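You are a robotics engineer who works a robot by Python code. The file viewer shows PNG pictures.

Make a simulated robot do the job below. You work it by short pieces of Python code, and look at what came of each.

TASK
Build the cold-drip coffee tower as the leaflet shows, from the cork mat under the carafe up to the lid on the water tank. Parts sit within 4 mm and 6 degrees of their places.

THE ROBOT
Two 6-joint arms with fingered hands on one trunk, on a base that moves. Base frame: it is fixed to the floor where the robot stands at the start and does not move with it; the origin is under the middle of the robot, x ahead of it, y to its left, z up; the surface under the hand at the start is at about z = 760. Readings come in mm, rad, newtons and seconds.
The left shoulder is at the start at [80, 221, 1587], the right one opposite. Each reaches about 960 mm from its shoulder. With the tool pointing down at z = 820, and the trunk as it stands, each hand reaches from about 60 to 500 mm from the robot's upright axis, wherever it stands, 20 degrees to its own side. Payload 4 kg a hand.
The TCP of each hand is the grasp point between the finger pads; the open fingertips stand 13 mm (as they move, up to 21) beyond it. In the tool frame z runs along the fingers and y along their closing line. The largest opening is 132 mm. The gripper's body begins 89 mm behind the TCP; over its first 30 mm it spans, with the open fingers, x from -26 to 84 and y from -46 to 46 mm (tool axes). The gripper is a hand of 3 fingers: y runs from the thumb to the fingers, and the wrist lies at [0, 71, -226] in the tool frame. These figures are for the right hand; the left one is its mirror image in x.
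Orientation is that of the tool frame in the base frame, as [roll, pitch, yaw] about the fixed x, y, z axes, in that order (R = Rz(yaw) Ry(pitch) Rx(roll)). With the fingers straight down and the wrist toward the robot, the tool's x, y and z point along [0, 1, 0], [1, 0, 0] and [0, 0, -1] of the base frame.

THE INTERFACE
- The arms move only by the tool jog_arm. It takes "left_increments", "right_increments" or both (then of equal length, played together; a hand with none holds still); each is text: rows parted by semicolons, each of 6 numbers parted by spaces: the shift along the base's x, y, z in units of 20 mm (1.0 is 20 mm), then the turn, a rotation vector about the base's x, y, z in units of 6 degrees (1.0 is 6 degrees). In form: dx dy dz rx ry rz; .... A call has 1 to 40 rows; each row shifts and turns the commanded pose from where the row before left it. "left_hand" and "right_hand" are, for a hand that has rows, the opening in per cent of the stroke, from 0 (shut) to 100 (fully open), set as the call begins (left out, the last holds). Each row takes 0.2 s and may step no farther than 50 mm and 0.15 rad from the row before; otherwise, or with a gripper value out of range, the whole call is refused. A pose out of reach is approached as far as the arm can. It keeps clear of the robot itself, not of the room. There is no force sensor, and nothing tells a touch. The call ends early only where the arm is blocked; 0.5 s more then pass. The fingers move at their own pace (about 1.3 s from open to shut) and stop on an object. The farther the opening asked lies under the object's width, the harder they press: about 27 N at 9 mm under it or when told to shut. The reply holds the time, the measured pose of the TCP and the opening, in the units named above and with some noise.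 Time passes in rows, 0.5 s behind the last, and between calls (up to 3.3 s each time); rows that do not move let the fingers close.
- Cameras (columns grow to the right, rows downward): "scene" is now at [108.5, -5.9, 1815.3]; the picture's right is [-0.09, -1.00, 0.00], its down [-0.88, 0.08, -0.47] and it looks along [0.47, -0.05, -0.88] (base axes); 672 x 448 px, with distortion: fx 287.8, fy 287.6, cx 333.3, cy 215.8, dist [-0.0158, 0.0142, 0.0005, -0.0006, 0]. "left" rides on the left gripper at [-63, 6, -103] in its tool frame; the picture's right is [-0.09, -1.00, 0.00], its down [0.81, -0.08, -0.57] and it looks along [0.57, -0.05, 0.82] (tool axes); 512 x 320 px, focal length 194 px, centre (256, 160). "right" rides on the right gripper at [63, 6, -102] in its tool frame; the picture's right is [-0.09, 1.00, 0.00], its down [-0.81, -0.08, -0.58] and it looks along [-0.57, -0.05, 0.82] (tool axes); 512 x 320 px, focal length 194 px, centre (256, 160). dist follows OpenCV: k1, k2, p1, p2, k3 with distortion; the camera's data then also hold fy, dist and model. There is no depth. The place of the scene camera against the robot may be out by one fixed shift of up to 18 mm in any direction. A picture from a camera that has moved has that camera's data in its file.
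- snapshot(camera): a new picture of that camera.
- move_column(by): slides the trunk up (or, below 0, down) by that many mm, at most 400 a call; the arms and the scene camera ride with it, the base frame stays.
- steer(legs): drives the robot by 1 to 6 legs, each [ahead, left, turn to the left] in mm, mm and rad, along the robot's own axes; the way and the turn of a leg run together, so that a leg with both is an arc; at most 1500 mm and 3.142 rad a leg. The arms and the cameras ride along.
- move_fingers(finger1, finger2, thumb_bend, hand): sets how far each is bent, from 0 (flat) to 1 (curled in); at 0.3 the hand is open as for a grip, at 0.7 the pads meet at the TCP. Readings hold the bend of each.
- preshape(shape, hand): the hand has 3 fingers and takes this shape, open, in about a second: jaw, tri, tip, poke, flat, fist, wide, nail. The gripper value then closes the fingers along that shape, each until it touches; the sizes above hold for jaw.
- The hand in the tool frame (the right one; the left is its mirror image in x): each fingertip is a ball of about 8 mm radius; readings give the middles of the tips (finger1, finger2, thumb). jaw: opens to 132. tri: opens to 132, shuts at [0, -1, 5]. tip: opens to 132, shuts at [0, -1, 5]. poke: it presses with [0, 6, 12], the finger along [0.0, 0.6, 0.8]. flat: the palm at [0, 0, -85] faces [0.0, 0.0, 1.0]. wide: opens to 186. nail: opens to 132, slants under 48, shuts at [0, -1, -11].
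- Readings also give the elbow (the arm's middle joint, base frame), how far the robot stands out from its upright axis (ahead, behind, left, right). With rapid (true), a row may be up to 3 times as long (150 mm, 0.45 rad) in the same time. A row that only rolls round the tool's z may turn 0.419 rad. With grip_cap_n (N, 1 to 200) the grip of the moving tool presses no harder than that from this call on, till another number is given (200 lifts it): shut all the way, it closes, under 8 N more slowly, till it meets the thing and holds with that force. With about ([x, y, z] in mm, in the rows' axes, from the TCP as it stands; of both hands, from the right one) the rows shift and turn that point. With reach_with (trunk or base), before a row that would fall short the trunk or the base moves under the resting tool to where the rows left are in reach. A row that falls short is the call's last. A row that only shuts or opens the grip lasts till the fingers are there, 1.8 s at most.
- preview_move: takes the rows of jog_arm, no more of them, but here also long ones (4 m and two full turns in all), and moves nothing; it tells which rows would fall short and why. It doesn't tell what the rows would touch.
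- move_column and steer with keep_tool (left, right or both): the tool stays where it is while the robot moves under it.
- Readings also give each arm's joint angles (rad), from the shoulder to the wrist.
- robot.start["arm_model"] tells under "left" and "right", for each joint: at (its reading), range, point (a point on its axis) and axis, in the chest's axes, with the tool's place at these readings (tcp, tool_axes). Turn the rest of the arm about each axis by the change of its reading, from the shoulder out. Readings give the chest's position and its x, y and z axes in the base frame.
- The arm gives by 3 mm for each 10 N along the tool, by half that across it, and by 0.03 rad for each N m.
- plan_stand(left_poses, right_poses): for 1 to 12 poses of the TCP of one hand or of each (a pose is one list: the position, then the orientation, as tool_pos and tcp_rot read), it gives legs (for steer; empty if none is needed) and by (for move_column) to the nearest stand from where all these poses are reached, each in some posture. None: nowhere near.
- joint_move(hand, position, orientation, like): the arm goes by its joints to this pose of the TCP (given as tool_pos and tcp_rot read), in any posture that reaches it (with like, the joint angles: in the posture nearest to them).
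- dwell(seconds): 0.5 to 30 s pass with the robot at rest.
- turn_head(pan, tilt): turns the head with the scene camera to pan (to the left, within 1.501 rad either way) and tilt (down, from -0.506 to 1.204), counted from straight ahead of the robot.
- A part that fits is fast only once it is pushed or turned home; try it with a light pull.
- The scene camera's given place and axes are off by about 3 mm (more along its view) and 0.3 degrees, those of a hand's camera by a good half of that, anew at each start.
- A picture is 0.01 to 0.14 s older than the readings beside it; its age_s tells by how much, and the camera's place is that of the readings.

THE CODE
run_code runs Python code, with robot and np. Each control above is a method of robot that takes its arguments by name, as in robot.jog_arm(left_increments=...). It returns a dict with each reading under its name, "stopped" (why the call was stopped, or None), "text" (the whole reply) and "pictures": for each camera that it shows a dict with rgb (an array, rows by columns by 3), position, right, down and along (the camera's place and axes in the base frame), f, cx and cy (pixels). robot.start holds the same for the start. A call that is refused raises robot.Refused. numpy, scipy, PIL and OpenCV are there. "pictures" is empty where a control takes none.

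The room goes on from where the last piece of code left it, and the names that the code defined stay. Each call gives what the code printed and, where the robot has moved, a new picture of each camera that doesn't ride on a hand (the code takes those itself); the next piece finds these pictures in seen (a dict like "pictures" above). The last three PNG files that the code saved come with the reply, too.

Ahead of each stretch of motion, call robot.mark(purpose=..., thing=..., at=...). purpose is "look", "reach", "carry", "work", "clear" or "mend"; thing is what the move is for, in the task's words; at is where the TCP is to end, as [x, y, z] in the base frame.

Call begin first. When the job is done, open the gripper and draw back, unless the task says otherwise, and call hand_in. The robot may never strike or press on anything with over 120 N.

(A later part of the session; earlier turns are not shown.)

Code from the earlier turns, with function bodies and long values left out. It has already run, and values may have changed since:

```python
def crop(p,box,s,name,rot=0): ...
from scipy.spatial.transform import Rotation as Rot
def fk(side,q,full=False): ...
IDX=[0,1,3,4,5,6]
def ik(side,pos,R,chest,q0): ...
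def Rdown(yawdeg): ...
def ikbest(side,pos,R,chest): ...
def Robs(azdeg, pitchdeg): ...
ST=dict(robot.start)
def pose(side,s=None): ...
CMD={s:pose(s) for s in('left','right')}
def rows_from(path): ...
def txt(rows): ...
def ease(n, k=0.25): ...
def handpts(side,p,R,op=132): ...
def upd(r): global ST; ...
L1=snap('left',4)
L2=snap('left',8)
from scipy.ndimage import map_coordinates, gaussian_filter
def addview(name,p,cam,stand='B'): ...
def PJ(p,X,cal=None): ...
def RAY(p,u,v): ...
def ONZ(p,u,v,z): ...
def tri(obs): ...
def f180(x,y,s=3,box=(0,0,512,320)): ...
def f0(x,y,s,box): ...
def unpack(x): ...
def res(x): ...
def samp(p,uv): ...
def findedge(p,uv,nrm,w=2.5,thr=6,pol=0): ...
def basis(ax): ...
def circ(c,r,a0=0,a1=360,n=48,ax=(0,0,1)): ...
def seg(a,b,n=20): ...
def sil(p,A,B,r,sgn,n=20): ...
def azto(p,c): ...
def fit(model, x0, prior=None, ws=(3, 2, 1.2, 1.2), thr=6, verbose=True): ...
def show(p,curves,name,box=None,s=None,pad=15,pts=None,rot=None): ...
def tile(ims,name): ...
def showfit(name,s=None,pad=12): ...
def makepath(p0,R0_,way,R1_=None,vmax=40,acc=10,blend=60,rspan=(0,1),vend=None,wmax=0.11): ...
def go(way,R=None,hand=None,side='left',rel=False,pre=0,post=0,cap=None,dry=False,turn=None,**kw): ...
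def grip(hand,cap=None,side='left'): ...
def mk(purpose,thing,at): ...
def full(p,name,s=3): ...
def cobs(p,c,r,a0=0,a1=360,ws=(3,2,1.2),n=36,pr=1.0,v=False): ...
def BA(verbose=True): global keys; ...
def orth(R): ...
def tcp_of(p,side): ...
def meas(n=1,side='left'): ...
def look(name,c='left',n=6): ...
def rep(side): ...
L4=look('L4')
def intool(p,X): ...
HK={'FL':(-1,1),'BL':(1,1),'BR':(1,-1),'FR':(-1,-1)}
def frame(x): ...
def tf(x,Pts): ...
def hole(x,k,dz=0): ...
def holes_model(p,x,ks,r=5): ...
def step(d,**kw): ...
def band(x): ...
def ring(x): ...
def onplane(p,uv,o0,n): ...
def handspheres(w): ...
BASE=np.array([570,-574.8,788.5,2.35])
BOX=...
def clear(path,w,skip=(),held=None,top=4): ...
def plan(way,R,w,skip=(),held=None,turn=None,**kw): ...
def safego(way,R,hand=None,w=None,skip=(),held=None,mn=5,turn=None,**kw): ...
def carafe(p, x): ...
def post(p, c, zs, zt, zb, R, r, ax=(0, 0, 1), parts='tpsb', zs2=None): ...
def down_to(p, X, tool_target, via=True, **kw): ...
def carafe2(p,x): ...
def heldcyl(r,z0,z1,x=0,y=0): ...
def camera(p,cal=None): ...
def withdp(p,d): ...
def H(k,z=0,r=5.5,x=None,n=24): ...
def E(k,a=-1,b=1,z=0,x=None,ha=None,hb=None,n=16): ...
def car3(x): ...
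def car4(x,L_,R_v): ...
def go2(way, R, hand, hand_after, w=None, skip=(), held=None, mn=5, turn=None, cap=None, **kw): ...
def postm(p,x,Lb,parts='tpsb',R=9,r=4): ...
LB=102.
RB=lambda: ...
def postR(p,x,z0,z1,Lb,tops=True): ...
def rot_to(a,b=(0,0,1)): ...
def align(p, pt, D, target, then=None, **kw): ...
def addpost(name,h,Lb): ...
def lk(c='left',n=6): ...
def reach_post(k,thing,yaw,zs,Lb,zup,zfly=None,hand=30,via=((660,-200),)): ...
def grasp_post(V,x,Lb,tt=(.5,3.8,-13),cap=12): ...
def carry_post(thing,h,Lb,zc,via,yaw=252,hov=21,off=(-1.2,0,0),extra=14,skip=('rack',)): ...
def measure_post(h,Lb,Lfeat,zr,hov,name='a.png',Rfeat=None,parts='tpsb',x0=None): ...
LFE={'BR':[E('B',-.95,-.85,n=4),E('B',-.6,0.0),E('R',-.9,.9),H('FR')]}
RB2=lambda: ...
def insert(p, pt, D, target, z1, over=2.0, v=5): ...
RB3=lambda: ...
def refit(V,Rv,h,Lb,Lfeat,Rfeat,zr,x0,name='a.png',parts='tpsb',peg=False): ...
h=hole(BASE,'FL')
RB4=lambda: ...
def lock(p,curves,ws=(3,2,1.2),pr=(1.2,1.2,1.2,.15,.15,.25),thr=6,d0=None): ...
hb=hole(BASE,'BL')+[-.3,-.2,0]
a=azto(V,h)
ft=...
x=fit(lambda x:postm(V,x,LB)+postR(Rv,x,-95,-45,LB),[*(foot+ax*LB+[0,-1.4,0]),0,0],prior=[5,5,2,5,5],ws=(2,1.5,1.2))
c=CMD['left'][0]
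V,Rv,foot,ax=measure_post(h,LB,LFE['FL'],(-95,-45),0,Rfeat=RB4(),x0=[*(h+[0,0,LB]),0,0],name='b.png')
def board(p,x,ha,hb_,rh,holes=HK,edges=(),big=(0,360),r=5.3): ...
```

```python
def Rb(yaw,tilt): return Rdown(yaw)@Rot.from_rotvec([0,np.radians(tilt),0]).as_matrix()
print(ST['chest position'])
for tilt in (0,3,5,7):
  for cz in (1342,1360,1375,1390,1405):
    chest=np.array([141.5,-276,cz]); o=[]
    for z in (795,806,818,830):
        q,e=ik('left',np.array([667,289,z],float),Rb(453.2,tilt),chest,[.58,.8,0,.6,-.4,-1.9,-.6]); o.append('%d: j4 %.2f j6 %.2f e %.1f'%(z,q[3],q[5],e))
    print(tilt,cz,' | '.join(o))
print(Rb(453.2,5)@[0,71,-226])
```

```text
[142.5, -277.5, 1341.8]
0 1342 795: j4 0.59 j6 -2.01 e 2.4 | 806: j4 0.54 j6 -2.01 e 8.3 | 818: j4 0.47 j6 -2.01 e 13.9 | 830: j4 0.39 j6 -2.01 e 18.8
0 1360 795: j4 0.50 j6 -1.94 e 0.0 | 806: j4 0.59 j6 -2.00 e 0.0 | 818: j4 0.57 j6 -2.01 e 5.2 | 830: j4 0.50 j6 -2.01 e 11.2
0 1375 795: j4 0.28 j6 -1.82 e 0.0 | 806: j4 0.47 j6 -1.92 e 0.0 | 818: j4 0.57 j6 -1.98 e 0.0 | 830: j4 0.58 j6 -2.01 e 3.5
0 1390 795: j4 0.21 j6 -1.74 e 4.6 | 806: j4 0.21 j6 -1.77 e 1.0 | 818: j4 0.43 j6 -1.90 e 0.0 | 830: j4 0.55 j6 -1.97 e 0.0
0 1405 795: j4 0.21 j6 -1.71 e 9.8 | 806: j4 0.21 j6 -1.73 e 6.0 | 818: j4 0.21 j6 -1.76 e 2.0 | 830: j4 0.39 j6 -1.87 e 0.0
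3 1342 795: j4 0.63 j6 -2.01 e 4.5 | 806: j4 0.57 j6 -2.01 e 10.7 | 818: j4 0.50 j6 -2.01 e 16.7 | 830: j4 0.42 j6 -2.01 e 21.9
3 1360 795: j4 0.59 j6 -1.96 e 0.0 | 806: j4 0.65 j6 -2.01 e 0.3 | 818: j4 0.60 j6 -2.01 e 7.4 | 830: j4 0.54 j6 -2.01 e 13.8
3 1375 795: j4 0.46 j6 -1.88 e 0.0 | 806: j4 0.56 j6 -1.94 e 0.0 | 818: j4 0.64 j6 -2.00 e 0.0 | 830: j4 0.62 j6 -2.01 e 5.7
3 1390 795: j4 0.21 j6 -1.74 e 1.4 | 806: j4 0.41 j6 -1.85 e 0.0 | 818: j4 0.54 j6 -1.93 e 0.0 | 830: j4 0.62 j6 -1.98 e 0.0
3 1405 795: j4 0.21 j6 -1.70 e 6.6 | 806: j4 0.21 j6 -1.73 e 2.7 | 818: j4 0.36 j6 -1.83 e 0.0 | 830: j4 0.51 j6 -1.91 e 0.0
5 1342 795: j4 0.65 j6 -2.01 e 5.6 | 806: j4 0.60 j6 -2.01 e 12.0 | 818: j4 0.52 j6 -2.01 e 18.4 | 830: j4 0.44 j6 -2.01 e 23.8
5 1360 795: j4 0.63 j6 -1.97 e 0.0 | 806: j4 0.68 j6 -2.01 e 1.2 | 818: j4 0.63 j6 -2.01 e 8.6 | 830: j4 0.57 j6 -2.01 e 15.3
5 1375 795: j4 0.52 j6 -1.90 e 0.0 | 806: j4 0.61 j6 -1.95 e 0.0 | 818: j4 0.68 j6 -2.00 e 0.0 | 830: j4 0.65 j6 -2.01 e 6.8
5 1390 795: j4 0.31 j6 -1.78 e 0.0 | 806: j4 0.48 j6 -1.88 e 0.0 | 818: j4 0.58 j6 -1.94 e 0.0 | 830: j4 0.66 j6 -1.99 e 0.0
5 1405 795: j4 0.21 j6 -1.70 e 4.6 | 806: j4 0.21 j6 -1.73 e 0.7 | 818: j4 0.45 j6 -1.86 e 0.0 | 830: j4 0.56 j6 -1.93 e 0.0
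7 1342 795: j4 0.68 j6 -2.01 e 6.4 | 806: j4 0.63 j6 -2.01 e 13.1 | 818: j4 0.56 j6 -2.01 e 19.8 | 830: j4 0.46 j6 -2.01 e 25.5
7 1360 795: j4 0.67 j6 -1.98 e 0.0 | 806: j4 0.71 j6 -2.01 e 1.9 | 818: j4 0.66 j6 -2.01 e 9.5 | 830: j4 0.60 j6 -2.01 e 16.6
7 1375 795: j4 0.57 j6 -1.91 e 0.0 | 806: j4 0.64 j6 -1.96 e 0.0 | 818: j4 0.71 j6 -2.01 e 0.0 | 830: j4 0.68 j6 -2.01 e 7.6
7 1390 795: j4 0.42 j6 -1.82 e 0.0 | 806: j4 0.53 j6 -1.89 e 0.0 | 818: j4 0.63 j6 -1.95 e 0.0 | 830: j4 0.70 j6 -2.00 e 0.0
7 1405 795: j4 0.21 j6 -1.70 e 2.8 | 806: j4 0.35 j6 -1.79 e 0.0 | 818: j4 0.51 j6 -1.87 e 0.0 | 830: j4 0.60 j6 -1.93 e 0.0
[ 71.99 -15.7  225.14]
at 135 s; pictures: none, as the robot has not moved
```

```python
th=fit(lambda x:[(L4,E('R',-.9,.5,x=[x[0],x[1],x[2],3.2],ha=58,hb=78)),(L4,E('R',-.9,.5,z=-x[3],x=[x[0],x[1],x[2],3.2],ha=58,hb=78)),(L4,H('FR',x=[x[0],x[1],x[2],3.2]))],[523,281,795.5,10],ws=(4,3,2,1.2)); showfit('a.png')
mk('clear','light post 4',CMD['left'][0]+[0,0,32])
r=robot.move_column(by=32); upd(r)
CMD['left']=(CMD['left'][0]+[0,0,32],CMD['left'][1]); CMD['right']=meas(1,'right'); rep('left'); print(ST['chest position'])
B1=np.array([667.2,289,795.3,3.25]); BOX['b1']=([*B1[:2],790.3,3.25],[58,78,5]); BOX['b2']=([523,281,790.3,3.2],[58,78,5])
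c=CMD['left'][0]; Rg=Rb(453.25,4)
way=[[c[0],c[1],955],[570,-250,950],[645,170,880],[666,288,836],[666,288,815]]
kw=dict(rspan=(.05,.985),vmax=47,blend=[20,70,70,25],wmax=.135)
makepath.turn=201; path=makepath(*CMD['left'],way,Rg,**kw); print(len(path)); clear(path[:4],40); clear(path[4:],127)
rows=rows_from(path); print(robot.preview_move(left_increments=txt(rows[:40]))['text'])
q=np.array(ST['left_joint angles']); ch=np.array(ST['chest position'])
for p_,R_ in path[1:]:
    q,e=ik('left',p_,R_,ch,q)
    if p_[1]>100: print(p_,q[IDX],round(e,1))
```

```text
fit [524.24 282.33 792.28  10.25] n 54 of 56 med px 0.2
left pos [ 528.16 -513.69  896.44] err [ 1.46 -0.63 -2.38] rot [-0.04  0.24 -0.13] read-cam [-0.36  0.29  1.06] w 38.8 q [-1.04  0.35  1.59 -0.4  -1.42 -2.45]
[141.6, -277.5, 1373.6]
36
clear [('pFL', 11.7, 0), ('pBL', 24.1, 0), ('carafe', 34.4, 0), ('pBR', 94.7, 0)]
clear [('b1', 10.9, 31), ('b2', 12.4, 31), ('pBL', 27.0, 0), ('rack', 45.8, 31)]
left hand would fall short: row 17, 18, 19, 20, 21, 22, 23, 24, 25, 26, 27, 29 (row 17: joint 5 at its end (1 is at the shoulder); short by 24.0 mm and 0.14 rad; another posture of the arm reaches the last pose; with reach_with the robot looks for a place from which the rows are in reach)
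left fingertips at the last pose, as now bent (base frame): [[696.0, 278.0, 808.0], [695.0, 302.0, 810.0], [639.0, 287.0, 810.0]]
[633.6  106.14 890.63] [ 0.26  0.17  1.74 -0.67 -2.01 -1.22] 58.9
[638.94 136.06 884.86] [ 0.33  0.22  1.65 -0.65 -2.01 -1.13] 61.5
[644.62 167.93 877.28] [ 0.39  0.29  1.54 -0.61 -2.01 -1.03] 61.9
[650.8  202.58 867.17] [ 0.45  0.39  1.36 -0.57 -2.01 -0.91] 58.5
[657.13 238.14 854.59] [ 0.51  0.59  0.99 -0.5  -2.01 -0.77] 47.8
[661.96 265.27 844.47] [ 0.54  0.84  0.53 -0.43 -2.01 -0.59] 27.2
[664.87 281.66 833.82] [ 0.56  0.8   0.61 -0.42 -2.01 -0.57] 13.0
[665.93 287.61 820.9 ] [ 0.57  0.76  0.66 -0.41 -2.01 -0.55] 2.2
[666. 288. 815.] [ 0.57  0.76  0.66 -0.41 -2.   -0.55] 0.0
at 136 s; pictures: scene, a.png
```

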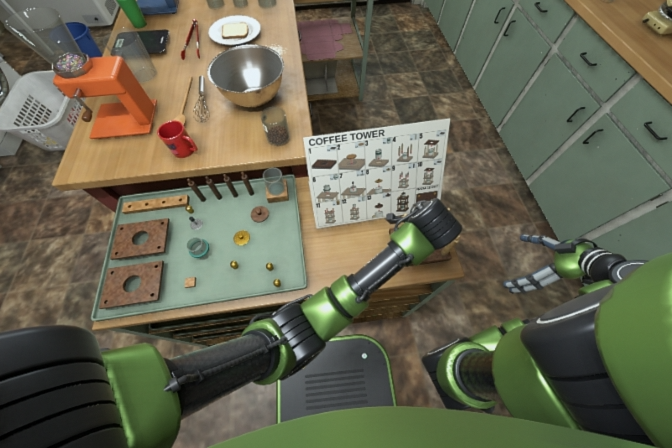

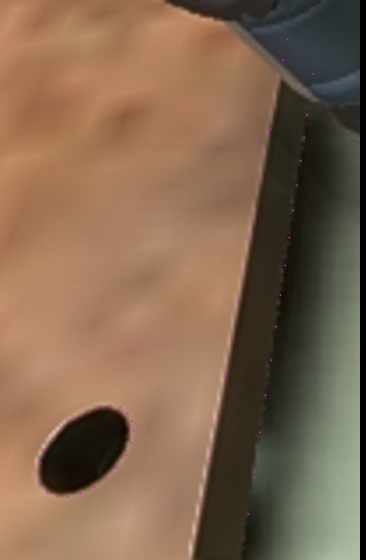

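```python
from scipy.interpolate import PchipInterpolator
def keypath(keys,vmax=46,acc=11,wmax=.13,wacc=.035):
    # keys: (pos,yaw,residual rotation in tool frame); shape-preserving spline through them
    Pk=np.array([k[0] for k in keys],float); Y=np.array([k[1] for k in keys],float); T_=np.array([k[2] if len(k)>2 else np.zeros(3) for k in keys],float)
    d=np.sqrt(np.sum(np.diff(Pk,axis=0)**2,1)+(np.diff(Y)*np.pi/180*250)**2); s=np.r_[0,np.cumsum(d**.75)]
    f=PchipInterpolator(s,np.c_[Pk,Y,T_]); ss=np.linspace(0,s[-1],1500); Q=f(ss)
    X=np.c_[Q[:,:3],np.radians(Q[:,3])*vmax/wmax]; dl=np.linalg.norm(np.diff(X,axis=0),axis=1)+1e-9; l=np.r_[0,np.cumsum(dl)]
    ll=np.linspace(0,l[-1],500); hh=ll[1]; Xl=np.stack([np.interp(ll,l,X[:,k]) for k in range(4)],1); d1=np.gradient(Xl,hh,axis=0)
    kap=gaussian_filter(np.linalg.norm(np.gradient(d1,hh,axis=0),axis=1),2)
    v=vmax/np.maximum(np.linalg.norm(d1[:,:3],axis=1),np.abs(d1[:,3])); v=np.minimum(v,np.sqrt(1.4*acc/(kap+1e-6))); v[0]=v[-1]=1
    for i in range(1,500): v[i]=min(v[i],np.sqrt(v[i-1]**2+2*acc*hh))
    for i in range(498,-1,-1): v[i]=min(v[i],np.sqrt(v[i+1]**2+2*acc*hh))
    t=np.r_[0,np.cumsum(2*hh/(v[1:]+v[:-1]))]; n=int(np.ceil(t[-1])); out=[]
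    for x in np.linspace(0,t[-1],n+1):
        q=f(np.interp(np.interp(x,t,ll),l,ss)); out.append((q[:3],Rdown(q[3])@Rot.from_rotvec(np.radians(q[4:])).as_matrix()))
    return out
def splitR(R,near):
    yaw=np.degrees(np.arctan2(R[1,0]+R[0,1],R[0,0]-R[1,1])); yaw+=360*np.round((near-yaw)/360)
    return yaw,np.degrees(Rot.from_matrix(Rdown(yaw).T@R).as_rotvec())
def ikcheck(path,ch=None,pr=False):
    q=np.array(ST['left_joint angles']); ch=np.array(ST['chest position']) if ch is None else ch; Q=[];Es=[]
    for p_,R_ in path[1:]:
        q,e=ik('left',p_,R_,ch,q); Q.append(q[IDX]); Es.append(e)
        if pr: print(p_,q[IDX],round(e,1))
    Q=np.array(Q); print('rows',len(path)-1,'max err %.1f at %d'%(max(Es),int(np.argmax(Es))),'min j4 %.2f min j6 %.2f j7 %.2f..%.2f'%(Q[:,2].min(),Q[:,4].min(),Q[:,5].min(),Q[:,5].max()),'max dq',np.abs(np.diff(Q,axis=0)).max().round(2))
    return max(Es)
def run(path,hand=None,cap=None,post=0):
    rows=rows_from(path)+[np.zeros(6)]*post
    for i in range(0,len(rows),40):
        a={'left_increments':txt(rows[i:i+40])}
        if hand is not None and i==0: a['left_hand']=hand
        if cap is not None and i==0: a['grip_cap_n']=cap
        r=robot.jog_arm(**a); upd(r)
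        if r.get('stopped'): break
    CMD['left']=path[-1]; print(len(rows),'rows',end=' '); rep('left'); return r
c,Rc=CMD['left']; y0,t0=splitR(Rc,252); z3=np.zeros(3); t4=np.array([0,4.,0])
path=keypath([(c,y0,t0),([c[0],c[1]+2,935],y0+1,t0),([560,-330,955],278,z3),([630,60,890],348,z3),([664,250,838],402,t4*.5),([667,286,821],438,t4),([667,288,814],453.25,t4)])
ikcheck(path); clear(path[:4],40); clear(path[3:],127); print(robot.preview_move(left_increments=txt(rows_from(path)[:40]))['text'])
```

```text
rows 34 max err 0.0 at 13 min j4 0.64 min j6 -1.99 j7 -2.47..-0.54 max dq 0.13
clear [('pFL', 11.7, 0), ('pBL', 24.1, 0), ('carafe', 34.4, 0), ('pBR', 94.7, 0)]
clear [('b1', 10.8, 30), ('b2', 12.4, 31), ('pBL', 16.0, 0), ('cup', 26.3, 18)]
every row is in reach
left fingertips at the last pose, as now bent (base frame): [[697.0, 278.0, 807.0], [696.0, 302.0, 809.0], [640.0, 287.0, 809.0]]
at 136 s; pictures: scene
```

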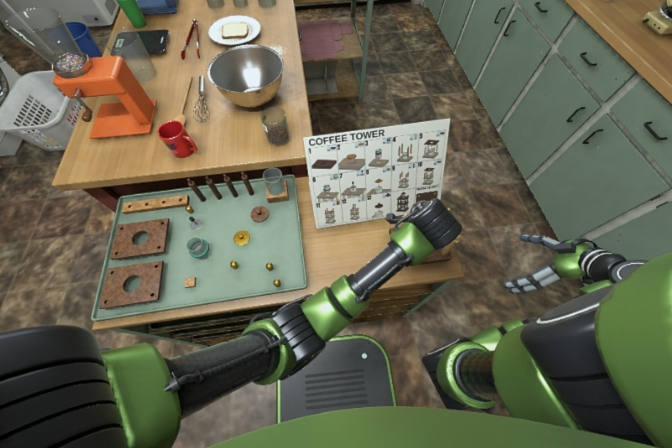

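```python
assert min(clear(path[:8],w_) for w_ in (60,80,100,128))>7
mk('reach','middle shelf',[667,289,793])
run(path,hand=97)
V=lk(); full(V,'a.png')
```

```text
clear [('pBL', 20.7, 0), ('pFL', 21.6, 0), ('carafe', 31.1, 0), ('pBR', 93.1, 0)]
clear [('pBL', 17.8, 0), ('carafe', 28.9, 0), ('pFL', 31.5, 0), ('pBR', 91.4, 0)]
clear [('pBL', 14.6, 0), ('carafe', 27.8, 0), ('pFL', 41.5, 0), ('pBR', 88.3, 0)]
clear [('pBL', 11.1, 0), ('carafe', 28.0, 0), ('pFL', 55.5, 0), ('pBR', 82.9, 0)]
34 rows left pos [669.59 288.19 813.62] err [ 2.59  0.19 -0.38] rot [ 0.25 -0.01 -0.49] read-cam [-0.29 -0.89  0.08] w 128.3 q [ 0.57  0.74  0.7  -0.41 -2.01 -0.56]
at 144 s; pictures: scene, a.png
```

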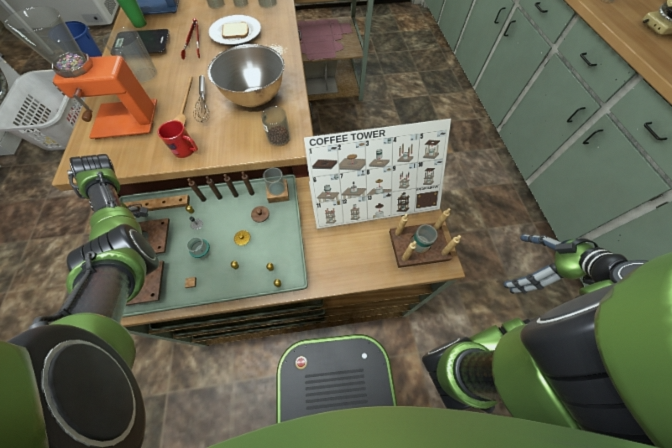

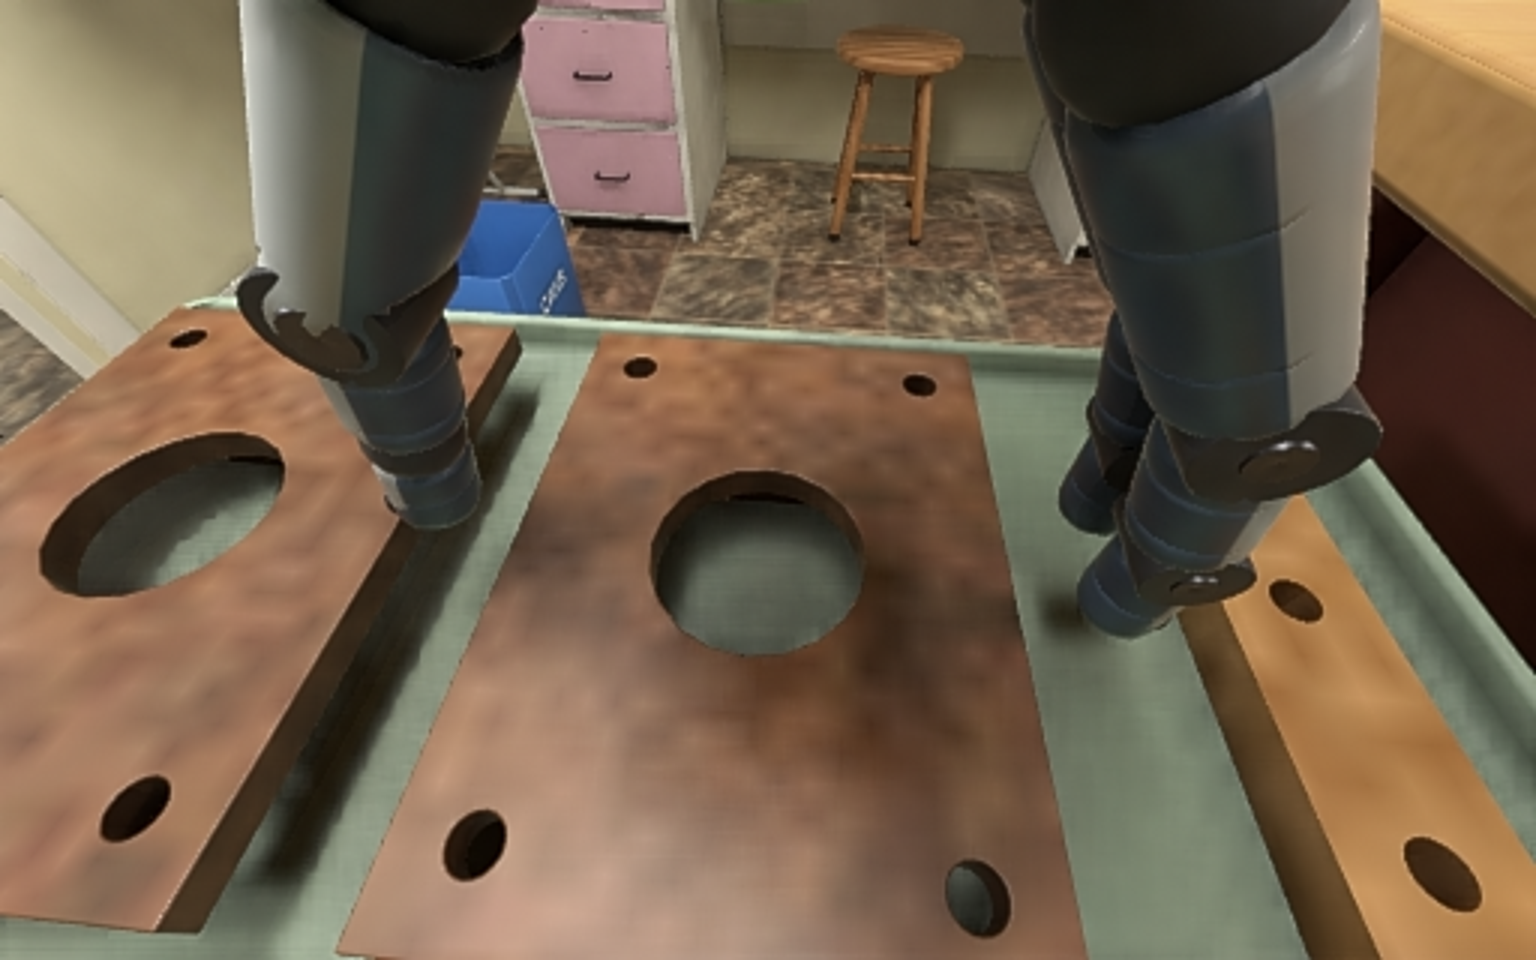

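```python
EDG=[('F',-.9,.9),('B',-.9,.9),('L',-.9,.9)]
xb=fit(lambda x:board(V,x[:6],x[6],x[7],x[8],edges=EDG,r=x[9]),[*B1,0,0,58,78,25.5,5.5],ws=(5,3,2,1.2)); showfit('a.png')
o,Rbd=frame(xb[:6]); print('centre in tool',intool(V,o),'axes in tool',(V['tR'].T@Rbd).round(3).tolist())
x2=fit(lambda x:[(V,tf(x[:4],circ([0,0,0],x[4]))),(V,H('BR',x=x[:4])),(V,H('FL',x=x[:4])),(V,E('B',-.9,-.1,x=x[:4],ha=xb[6],hb=xb[7]))],[523.5,281,795,3.2,25.5],ws=(5,3,2,1.2))
```

```text
fit [666.74 288.35 796.27   3.17  -0.05   0.02  57.92  80.16  24.84   5.11] n 177 of 180 med px 0.11
centre in tool [-0.99 -2.84 17.31] axes in tool [[0.007, 0.997, 0.075], [1.0, -0.007, 0.001], [0.001, 0.075, -0.997]]
fit [521.42 280.51 795.81   3.41  24.98] n 112 of 112 med px 0.2
at 144 s; pictures: a.png
```

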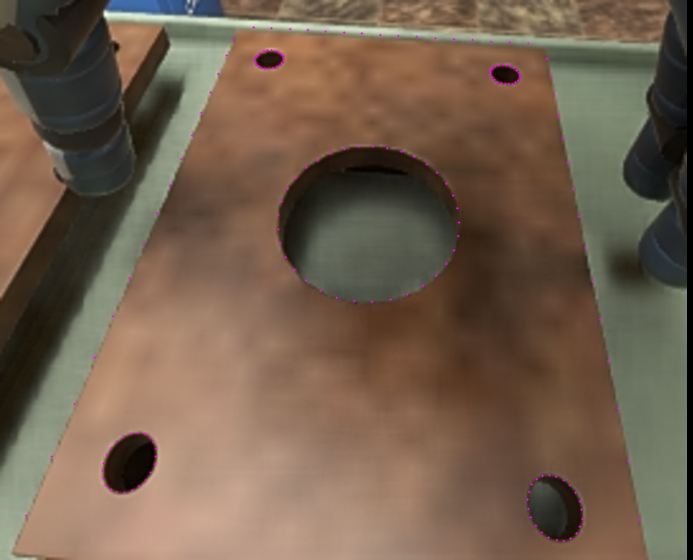

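```python
d=V['tR']@(intool(V,o)-np.array([-.3,-.5,-2.5])); c,Rc=CMD['left']; Rn=Rot.from_rotvec([0,0,np.radians(.4)]).as_matrix()@Rc; print(d)
path=makepath(c,Rc,[c+[d[0],d[1],-5],c+d],Rn,vmax=7,acc=4,rspan=(0,.5)); ikcheck(path)
pv=robot.preview_move(left_increments=txt(rows_from(path)))['text']; print(pv); assert 'every row' in pv
run(path)
V=lk(); HA,HB,RH,RC=58,78,25,5.15
def boardfit(V,x0,ws=(4,3,2,1.2),**kw):
    kw.setdefault('edges',[('F',-.9,-.35),('B',-.9,-.45),('F',.5,.9),('B',.6,.9)])
    return fit(lambda x:board(V,x,HA,HB,RH,r=RC,**kw),x0,ws=ws)
xb=boardfit(V,xb[:6]); print(intool(V,xb[:3])); full(V,'a.png',2.5)
```

```text
[ -2.37   0.67 -19.81]
rows 5 max err 0.0 at 4 min j4 0.56 min j6 -2.00 j7 -0.55..-0.51 max dq 0.04
every row is in reach
left fingertips at the last pose, as now bent (base frame): [[738.0, 281.0, 787.0], [738.0, 305.0, 789.0], [594.0, 284.0, 788.0]]
5 rows left pos [666.33 288.8  793.86] err [ 1.69  0.13 -0.33] rot [ 0.08 -0.29 -0.29] read-cam [ 0.07  0.8  -0.86] w 128.3 q [ 0.57  0.75  0.62 -0.4  -1.94 -0.52]
fit [666.11 288.57 795.97   3.2   -0.15   0.08] n 193 of 196 med px 0.19
[-0.07 -0.22 -2.12]
at 146 s; pictures: scene, a.png
```

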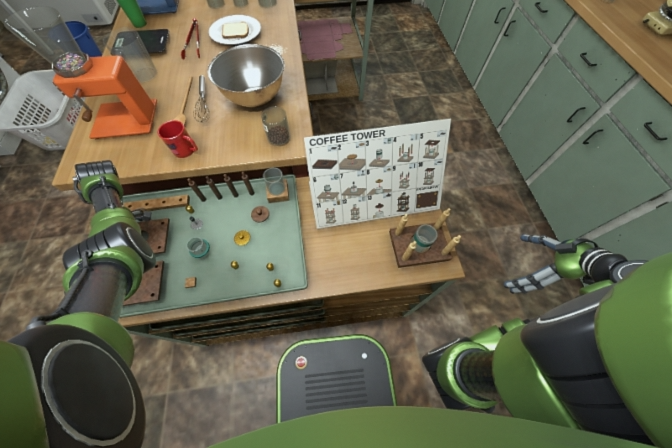

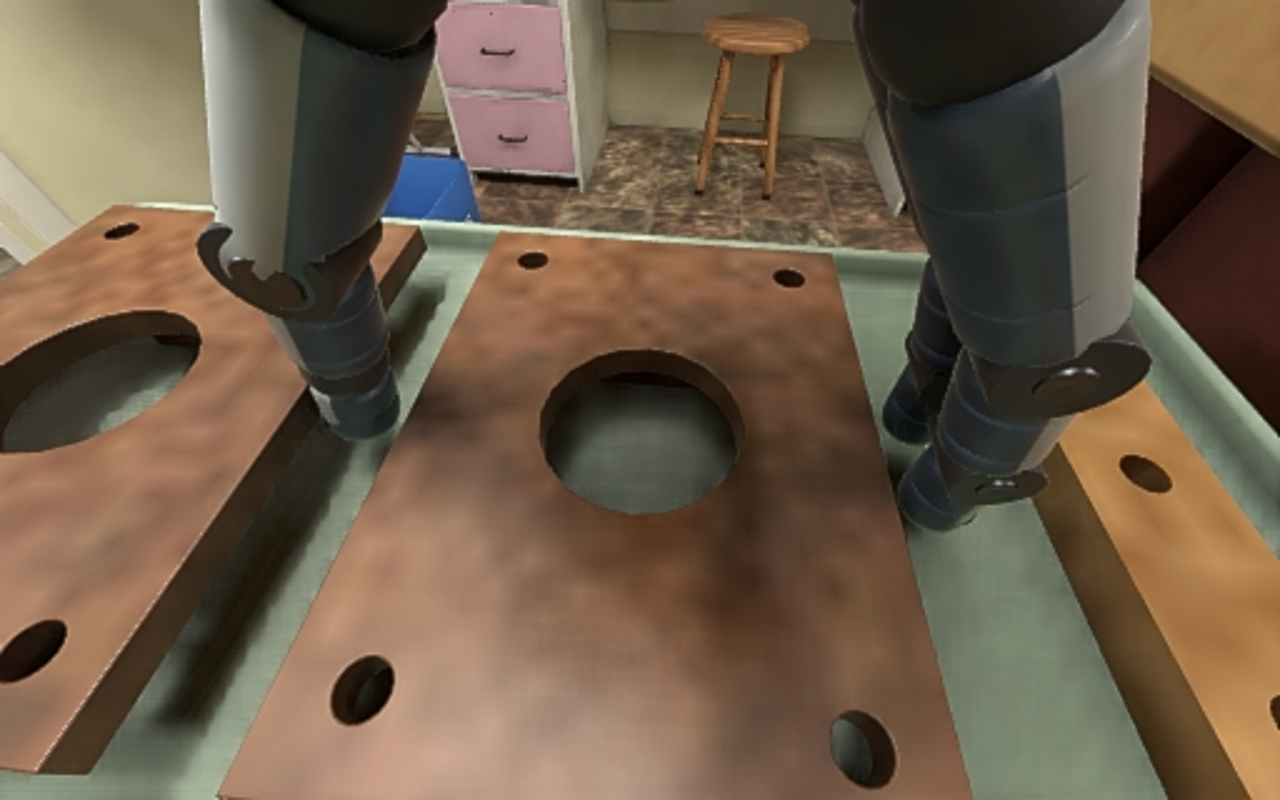

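```python
grip(70,cap=20)
V=lk(); xb=boardfit(V,xb); o,Rbd=frame(xb); HB_o=intool(V,o); HB_R=V['tR'].T@Rbd; print(HB_o,HB_R.round(3).tolist()); full(V,'a.png',2)
def heldboard(o,R):
    Pts=[[x,y,-5] for x in np.linspace(-53,53,12) for y in np.linspace(-73,73,16) if max(abs(x)/53,abs(y)/73)>.6 ]
    return np.c_[o+np.array(Pts)@R.T,np.full(len(Pts),5.)]
def board_goal(zb,hov,off=(-1.5,0.5,0)):
    Rt=Rot.from_rotvec([0,0,np.radians(BASE[3]+180)]).as_matrix()@HB_R.T
    return np.array([BASE[0],BASE[1],zb+10+hov])-Rt@HB_o+off,Rt
BOX.pop('b1')
c,Rc=CMD['left']; y0,t0=splitR(Rc,453); g,Rt=board_goal(890.5,31); y1,t1=splitR(Rt,272); print(g,y1,t1)
path=keypath([(c,y0,t0),([c[0]+1,c[1],812],y0-.5,t0),([c[0]+1,c[1]-2,821],438,t0),([c[0]-2,c[1]-25,850],400,t0),([635,90,905],350,t0),([580,-300,965],284,t1),([g[0],g[1]+12,958],y1,t1),(g,y1,t1)],vmax=42,acc=9,wmax=.125)
ikcheck(path); clear(path[2:],116,held=heldboard(HB_o,HB_R),top=6); print(robot.preview_move(left_increments=txt(rows_from(path)[:40]))['text'])
```

```text
left pos [666.57 288.61 793.67] err [ 1.94 -0.05 -0.52] rot [ 0.08 -0.3  -0.31] read-cam [ 0.13  0.69 -0.87] w 113.8 q [ 0.57  0.75  0.61 -0.4  -1.94 -0.52]
[[-12.3, 63.7, 5.7], [12.3, 64.4, 5.5], [-0.1, -63.5, 4.7]]
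fit [665.66 288.74 796.09   3.18  -0.15   0.19] n 193 of 196 med px 0.17
[ 0.35 -0.89 -2.41] [[-0.003, 0.997, 0.073], [1.0, 0.003, 0.009], [0.009, 0.073, -0.997]]
[ 567.58 -574.17  929.08] 272.53191572304297 [-0.51  4.2  -0.  ]
rows 38 max err 0.0 at 2 min j4 0.60 min j6 -2.01 j7 -2.41..-0.52 max dq 0.13
clear [('pBL', 9.0, 36), ('pBR', 9.0, 36), ('pFR', 9.0, 36), ('pFL', 9.0, 36), ('b2', 14.6, 0), ('cup', 39.4, 11)]
every row is in reach
left fingertips at the last pose, as now bent (base frame): [[505.0, -566.0, 922.0], [506.0, -590.0, 924.0], [633.0, -572.0, 922.0]]
at 147 s; pictures: scene, a.png
```

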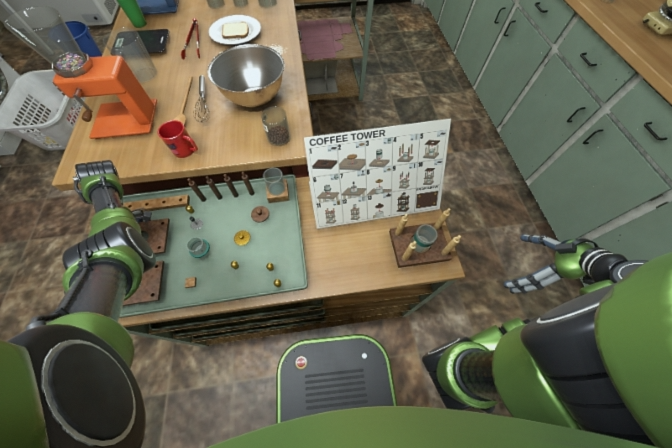

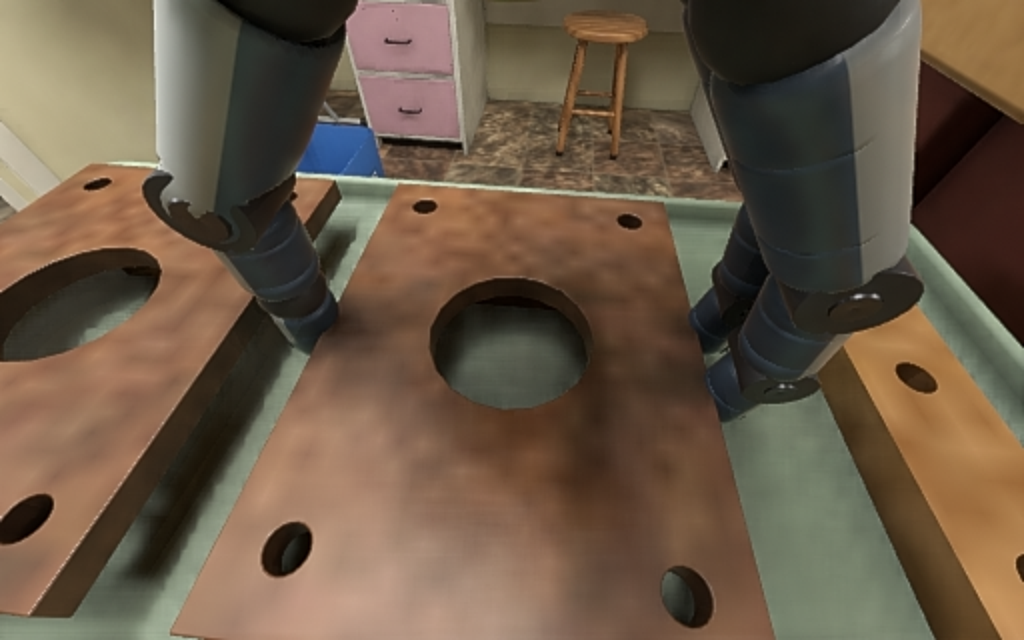

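```python
g,Rt=board_goal(890.5,35)
path=keypath([(c,y0,t0),([c[0]+1,c[1],812],y0-.5,t0),([c[0]+1,c[1]-2,821],438,t0),([c[0]-2,c[1]-25,850],400,t0),([635,90,905],350,t0),([580,-300,968],284,t1),([g[0],g[1]+12,960],y1,t1),(g,y1,t1)],vmax=42,acc=9,wmax=.125)
mk('carry','middle shelf',g-[0,0,35]); run(path)
V=lk(); Rv=lk('right'); full(V,'a.png',2.5); crop(Rv,(170,90,350,270),6,'b.png',180)
```

```text
38 rows left pos [ 569.07 -574.6   932.93] err [ 1.49 -0.43 -0.15] rot [-0.23  0.53 -0.09] read-cam [ 1.83  0.7  -0.93] w 112.2 q [-1.06  0.59  1.32 -0.57 -1.51 -2.09]
at 156 s; pictures: scene, a.png, b.png
```

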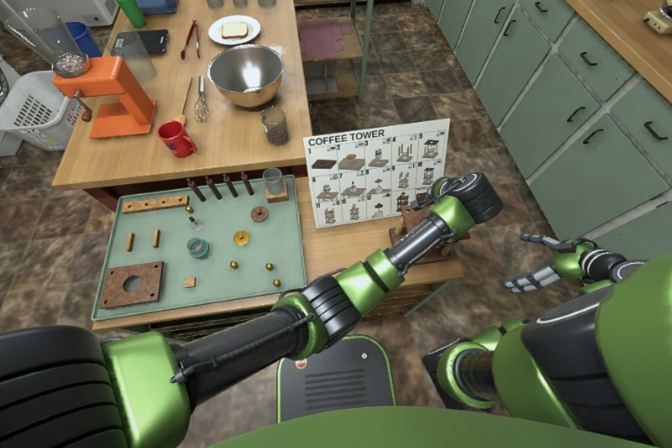

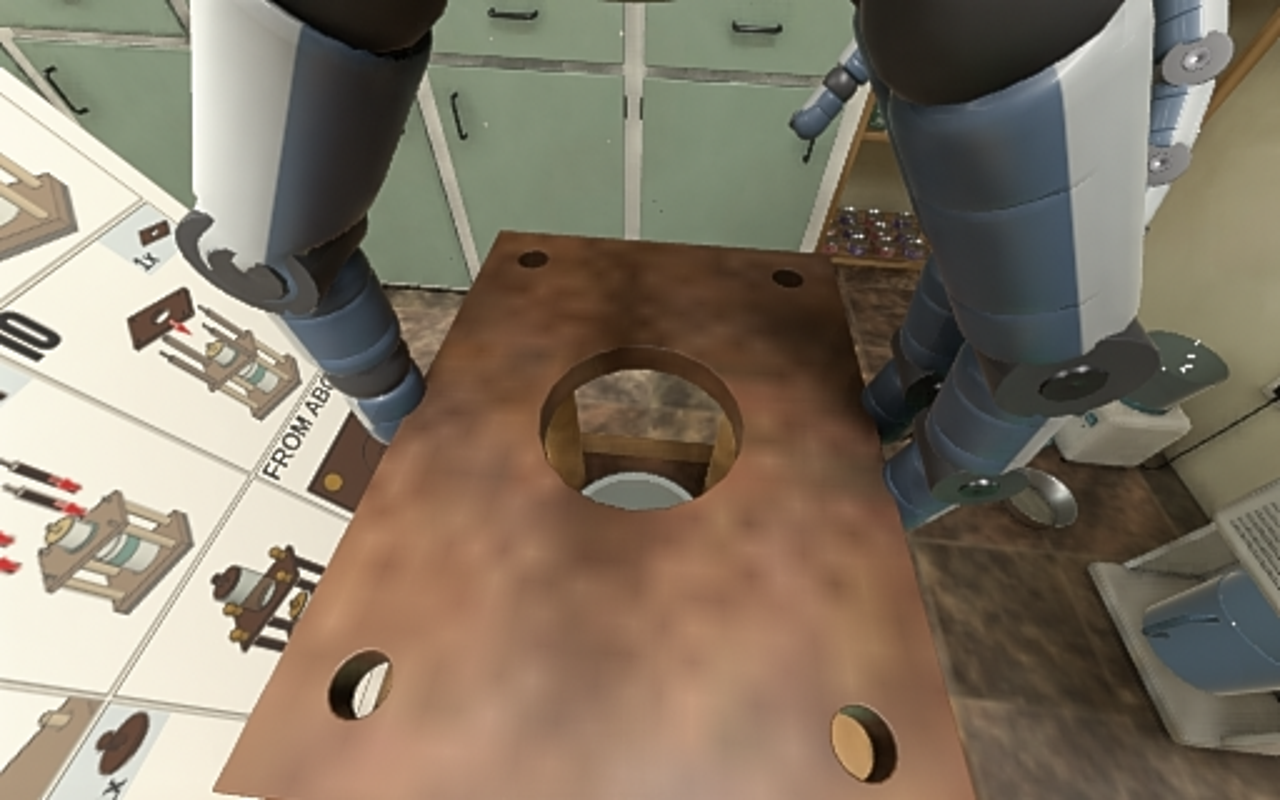

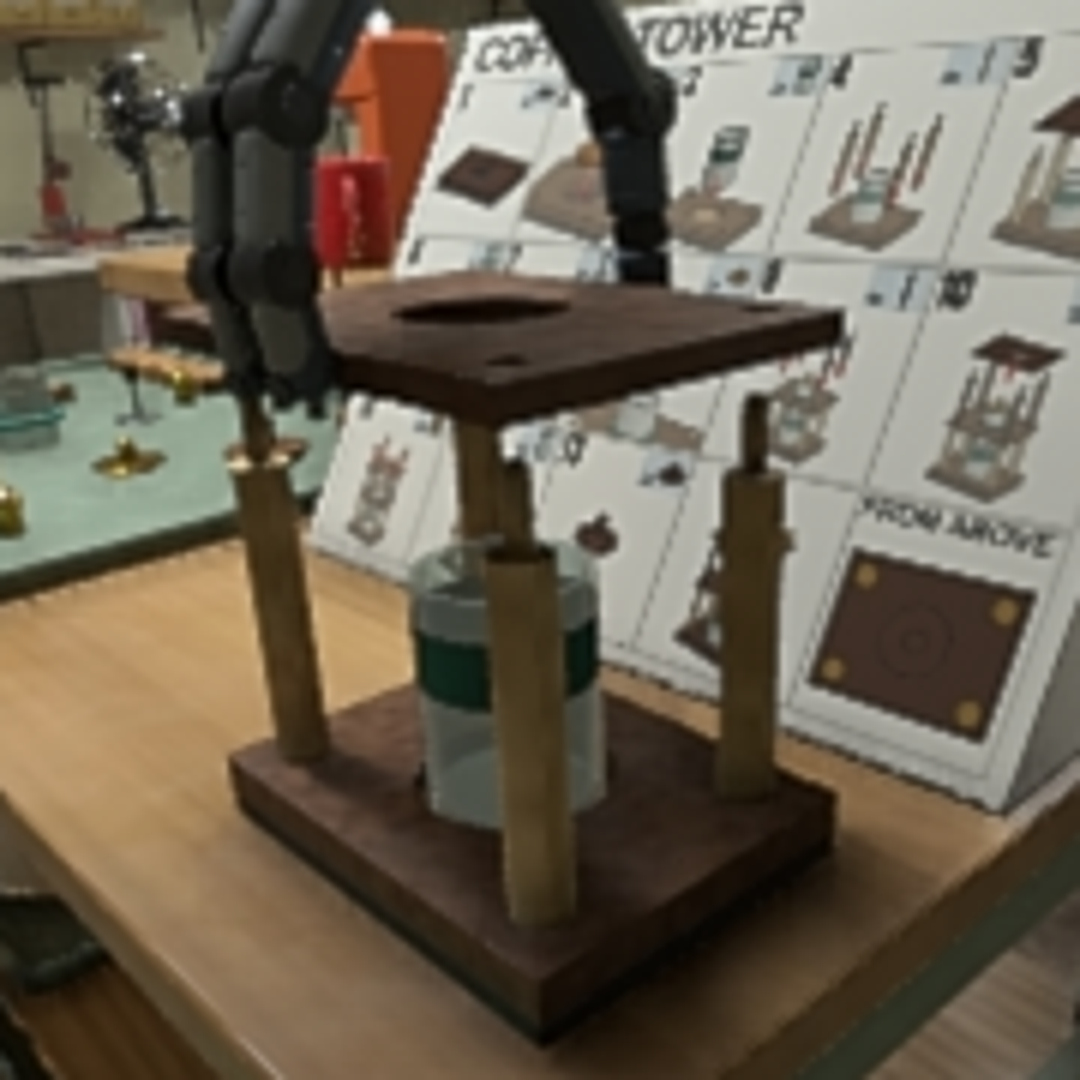

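```python
POFF={'BL':(-.3,0),'BR':(-.35,-.05),'FR':(.05,-.3),'FL':(-.45,-.75)}
def ph(k,z=0): return hole(BASE,k,z)+[*POFF[k],0]
CAR=BASE[:3]+[-.14,-.56,71]
def psil(p,k,z0,z1,r=9,sg=(-1,1),n=10): return [sil(p,ph(k,z0),ph(k,z1),r,s_,n) for s_ in sg]
def Rtower(p,top=True):
    out=[E('F',-.45,.8),E('R',-.45,.5),E('R',.8,.97,n=4),E('F',-.97,-.85,n=3),E('B',-.97,-.88,n=3),E('L',-.95,-.8,n=3)]
    out+=psil(p,'FL',25,95)+psil(p,'BR',25,95)+psil(p,'FR',8,55)
    if top: out+=psil(p,'BR',106,120,4,n=6)+psil(p,'FR',107,120,4,n=6)
    return out
def joint(V,Rv,Lstat,Rstat,Lpart,Rpart,x0,prior,ws=(2,1.5,1.2),thr=6,prL=(1.2,1.2,1,.2,.2,.2),prR=(1.2,1.2,1.2,.15,.15,.2),dL=None,dR=None):
    def m(x):
        a=withdp(V,x[:6]); b=withdp(Rv,x[6:12]); y=x[12:]
        return [(a,c) for c in Lstat(a)+Lpart(a,y)]+[(b,c) for c in Rstat(b)+Rpart(b,y)]
    x=fit(m,np.r_[np.zeros(6) if dL is None else dL,np.zeros(6) if dR is None else dR,x0],prior=[*prL,*prR,*prior],ws=ws,thr=thr)
    V['dp']=x[:6]; Rv['dp']=x[6:12]
    if 'tcp0' not in V: V['tcp0'],V['tR0']=V['tcp'].copy(),V['tR'].copy()
    D=Rot.from_rotvec(np.radians(x[3:6])).as_matrix(); o=np.array(V['position']); V['tcp']=o+x[:3]+D@(V['tcp0']-o); V['tR']=D@V['tR0']
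    return x[12:]
def Lboard(p,x): return [m[1] for m in board(p,x,HA,HB,RH,r=RC,edges=[('F',-.9,-.3),('B',-.9,-.35),('F',.2,.9),('B',.3,.9),('R',-.9,.9)])]
def Rboard(p,x):
    e=lambda k,a,b,z=0,n=12:E(k,a,b,z=z,x=x,ha=HA,hb=HB,n=n)
    return [e('R',-.9,.9,-10,20),e('F',-.95,-.65,-10,6),e('B',-.95,-.3),e('B',.3,.9),e('L',-.1,.9),tf(x,seg([HA,-HB,-2],[HA,-HB,-8],5)),tf(x,circ([0,0,0],RH,n=24))]
def xof(o,R):
    yaw=np.degrees(np.arctan2(R[1,0],R[0,0])); n=R[:,2]; return np.array([*o,yaw,np.degrees(-n[1]),np.degrees(n[0])])
Z180=Rot.from_rotvec([0,0,np.pi]).as_matrix()
xb=fit(lambda x:[(V,c) for c in Lboard(V,x)],xof(V['tcp']+V['tR']@HB_o,V['tR']@HB_R@Z180),ws=(4,3,2,1.2)); print('in tool',intool(V,xb[:3]),(V['tR'].T@frame(xb)[1]@Z180).round(3).tolist())
lock(Rv,Rtower(Rv),ws=(2,1.5,1.2))
Lst=lambda p:psil(p,'BR',15,55,sg=(-1,1))+psil(p,'FR',15,55,sg=(-1,1))+[circ(CAR,29,-125,-55,14),circ(CAR,26,-120,-60,12),E('R',-.3,.4,n=10)]
tile([show(V,Lst(V),None,s=8,pad=10),show(Rv,Rtower(Rv)+Rboard(Rv,xb),None,s=6,pad=8)],'a.png')
```

```text
fit [ 569.37 -575.    935.35    2.36    0.44    0.32] n 207 of 212 med px 0.21
in tool [ 0.6  -0.24 -2.39] [[-0.002, 0.996, 0.085], [1.0, 0.001, 0.013], [0.013, 0.085, -0.996]]
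fit [ 1.94 -1.31  0.11  0.04  0.03  0.21] n 124 of 129 med px 0.19
at 156 s; pictures: a.png
```

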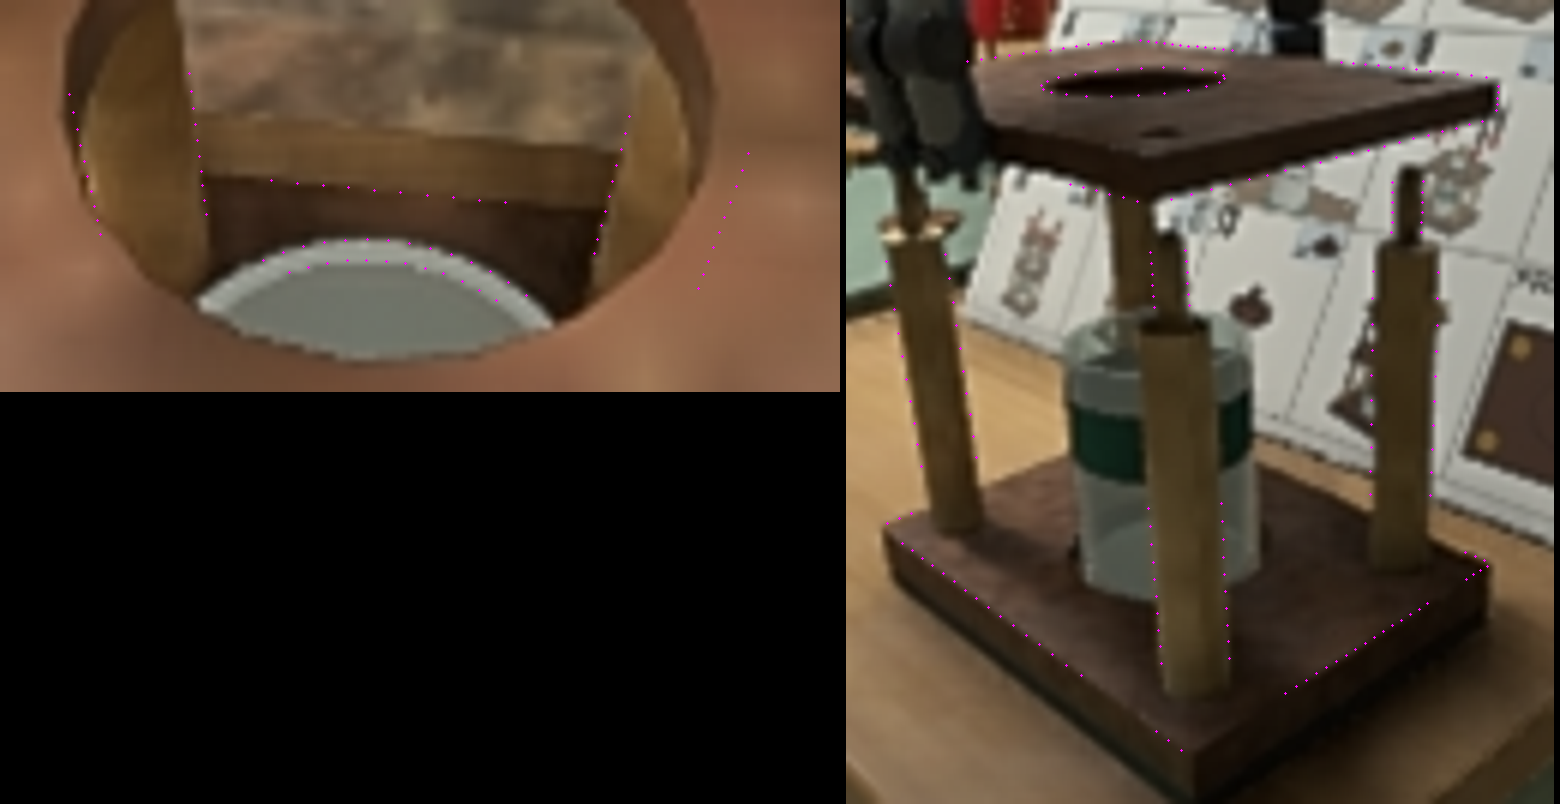

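```python
def inner(p,k,z0,z1):
    c=[sil(p,ph(k,z0),ph(k,z1),9,s_,12) for s_ in(-1,1)]; return [min(c,key=lambda a:abs(a[:,0].mean()-BASE[0]))]
Lst=lambda p:inner(p,'BR',15,70)+inner(p,'FR',15,60)+[circ(CAR,29,-125,-55,14),circ(CAR,26,-120,-60,12),E('R',-.3,.4,n=10)]
xb=joint(V,Rv,Lst,Rtower,Lboard,Rboard,xb,[5]*6,dR=Rv['dp']*.5)
print('offset',xb[:3]-BASE[:3],'yaw',xb[3]-BASE[3],'tilt',xb[4:])
for k in HK: print(k,hole(xb,k,-10)-ph(k,124))
tile([show(V,Lst(V),None,s=8,pad=10),show(Rv,Rtower(Rv)+Rboard(Rv,xb),None,s=6,pad=8)],'a.png')
```

```text
fit [   0.02   -0.22   -0.      0.06    0.04   -0.03    1.67   -1.96   -1.81    0.28   -0.17    0.25  569.3  -575.13  935.27    2.33    0.49    0.37] n 479 of 492 med px 0.19
offset [ -0.7   -0.33 146.77] yaw -0.02383303021504979 tilt [0.49 0.37]
FL [-0.29  0.52 13.57]
BL [-0.44 -0.27 13.06]
BR [-0.45 -0.21 11.97]
FR [-0.85  0.07 12.49]
at 156 s; pictures: a.png
```

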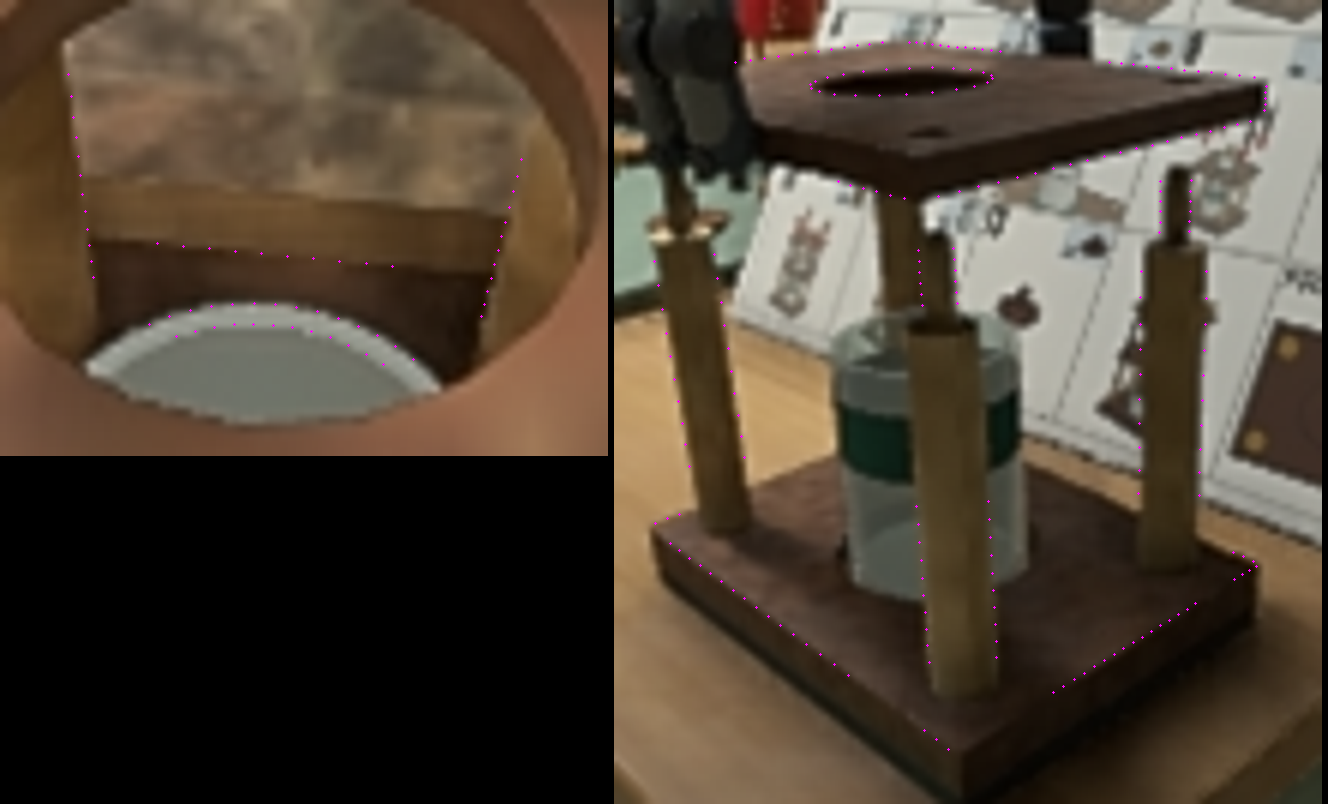

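```python
def board_to(V,xb,z,dxy=(-.26,-.28),yaw=None,**kw):
    o,Rb_=frame(xb); D=Rot.from_rotvec([0,0,np.radians(BASE[3] if yaw is None else yaw)]).as_matrix()@Rb_.T
    ho=intool(V,o); hR=V['tR'].T@Rb_
    align(V,o,D,[BASE[0]+dxy[0],BASE[1]+dxy[1],BASE[2]+z],**kw); return ho,hR
ho,hR=board_to(V,xb,136.3,vmax=4,acc=3)
dR=Rv['dp']; V=lk(); Rv=lk('right')
xb=fit(lambda x:[(V,c) for c in Lboard(V,x)],xof(V['tcp']+V['tR']@ho,V['tR']@hR),ws=(3,2,1.2))
Lst=lambda p:inner(p,'BR',15,60)+inner(p,'FR',15,50)+[circ(CAR,29,-125,-55,14),circ(CAR,26,-120,-60,12),E('R',-.3,.4,n=10)]
xb=joint(V,Rv,Lst,Rtower,Lboard,Rboard,xb,[5]*6,dR=dR*.5,ws=(2.5,1.5,1.2))
print('offset',xb[:3]-BASE[:3],'yaw',xb[3]-BASE[3],'tilt',xb[4:])
for k in HK: print(k,hole(xb,k,-10)-ph(k,124))
tile([show(V,[circ(ph(k,122.5),4,n=20),H(k,x=xb,r=RC)],None,s=14,pad=6) for k in('BL','FL')]+[show(Rv,Rtower(Rv)+Rboard(Rv,xb),None,s=5,pad=8)],'a.png')
```

```text
shift [  0.46   0.03 -10.48] turn [-0.49 -0.37  0.02]
4 rows left pos [ 569.1  -574.82  921.9 ] err [ 1.06 -0.69 -0.7 ] rot [-0.17  0.46 -0.15] read-cam [1.7  0.12 0.9 ] w 112.3 q [-1.06  0.58  1.3  -0.57 -1.48 -2.07]
fit [ 569.44 -575.2   924.3     2.33   -0.02   -0.06] n 209 of 212 med px 0.2
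fit [  -0.02   -0.13    1.23    0.08    0.19    0.02    1.74   -1.44   -1.86    0.25   -0.17    0.22  569.16 -575.2   925.4     2.36    0.05    0.14] n 476 of 492 med px 0.2
offset [ -0.84  -0.4  136.9 ] yaw 0.005174219228416543 tilt [0.05 0.14]
FL [-0.42  0.36  3.06]
BL [-0.57 -0.38  2.86]
BR [-0.51 -0.33  2.73]
FR [-0.91 -0.09  2.94]
at 157 s; pictures: scene, a.png
```

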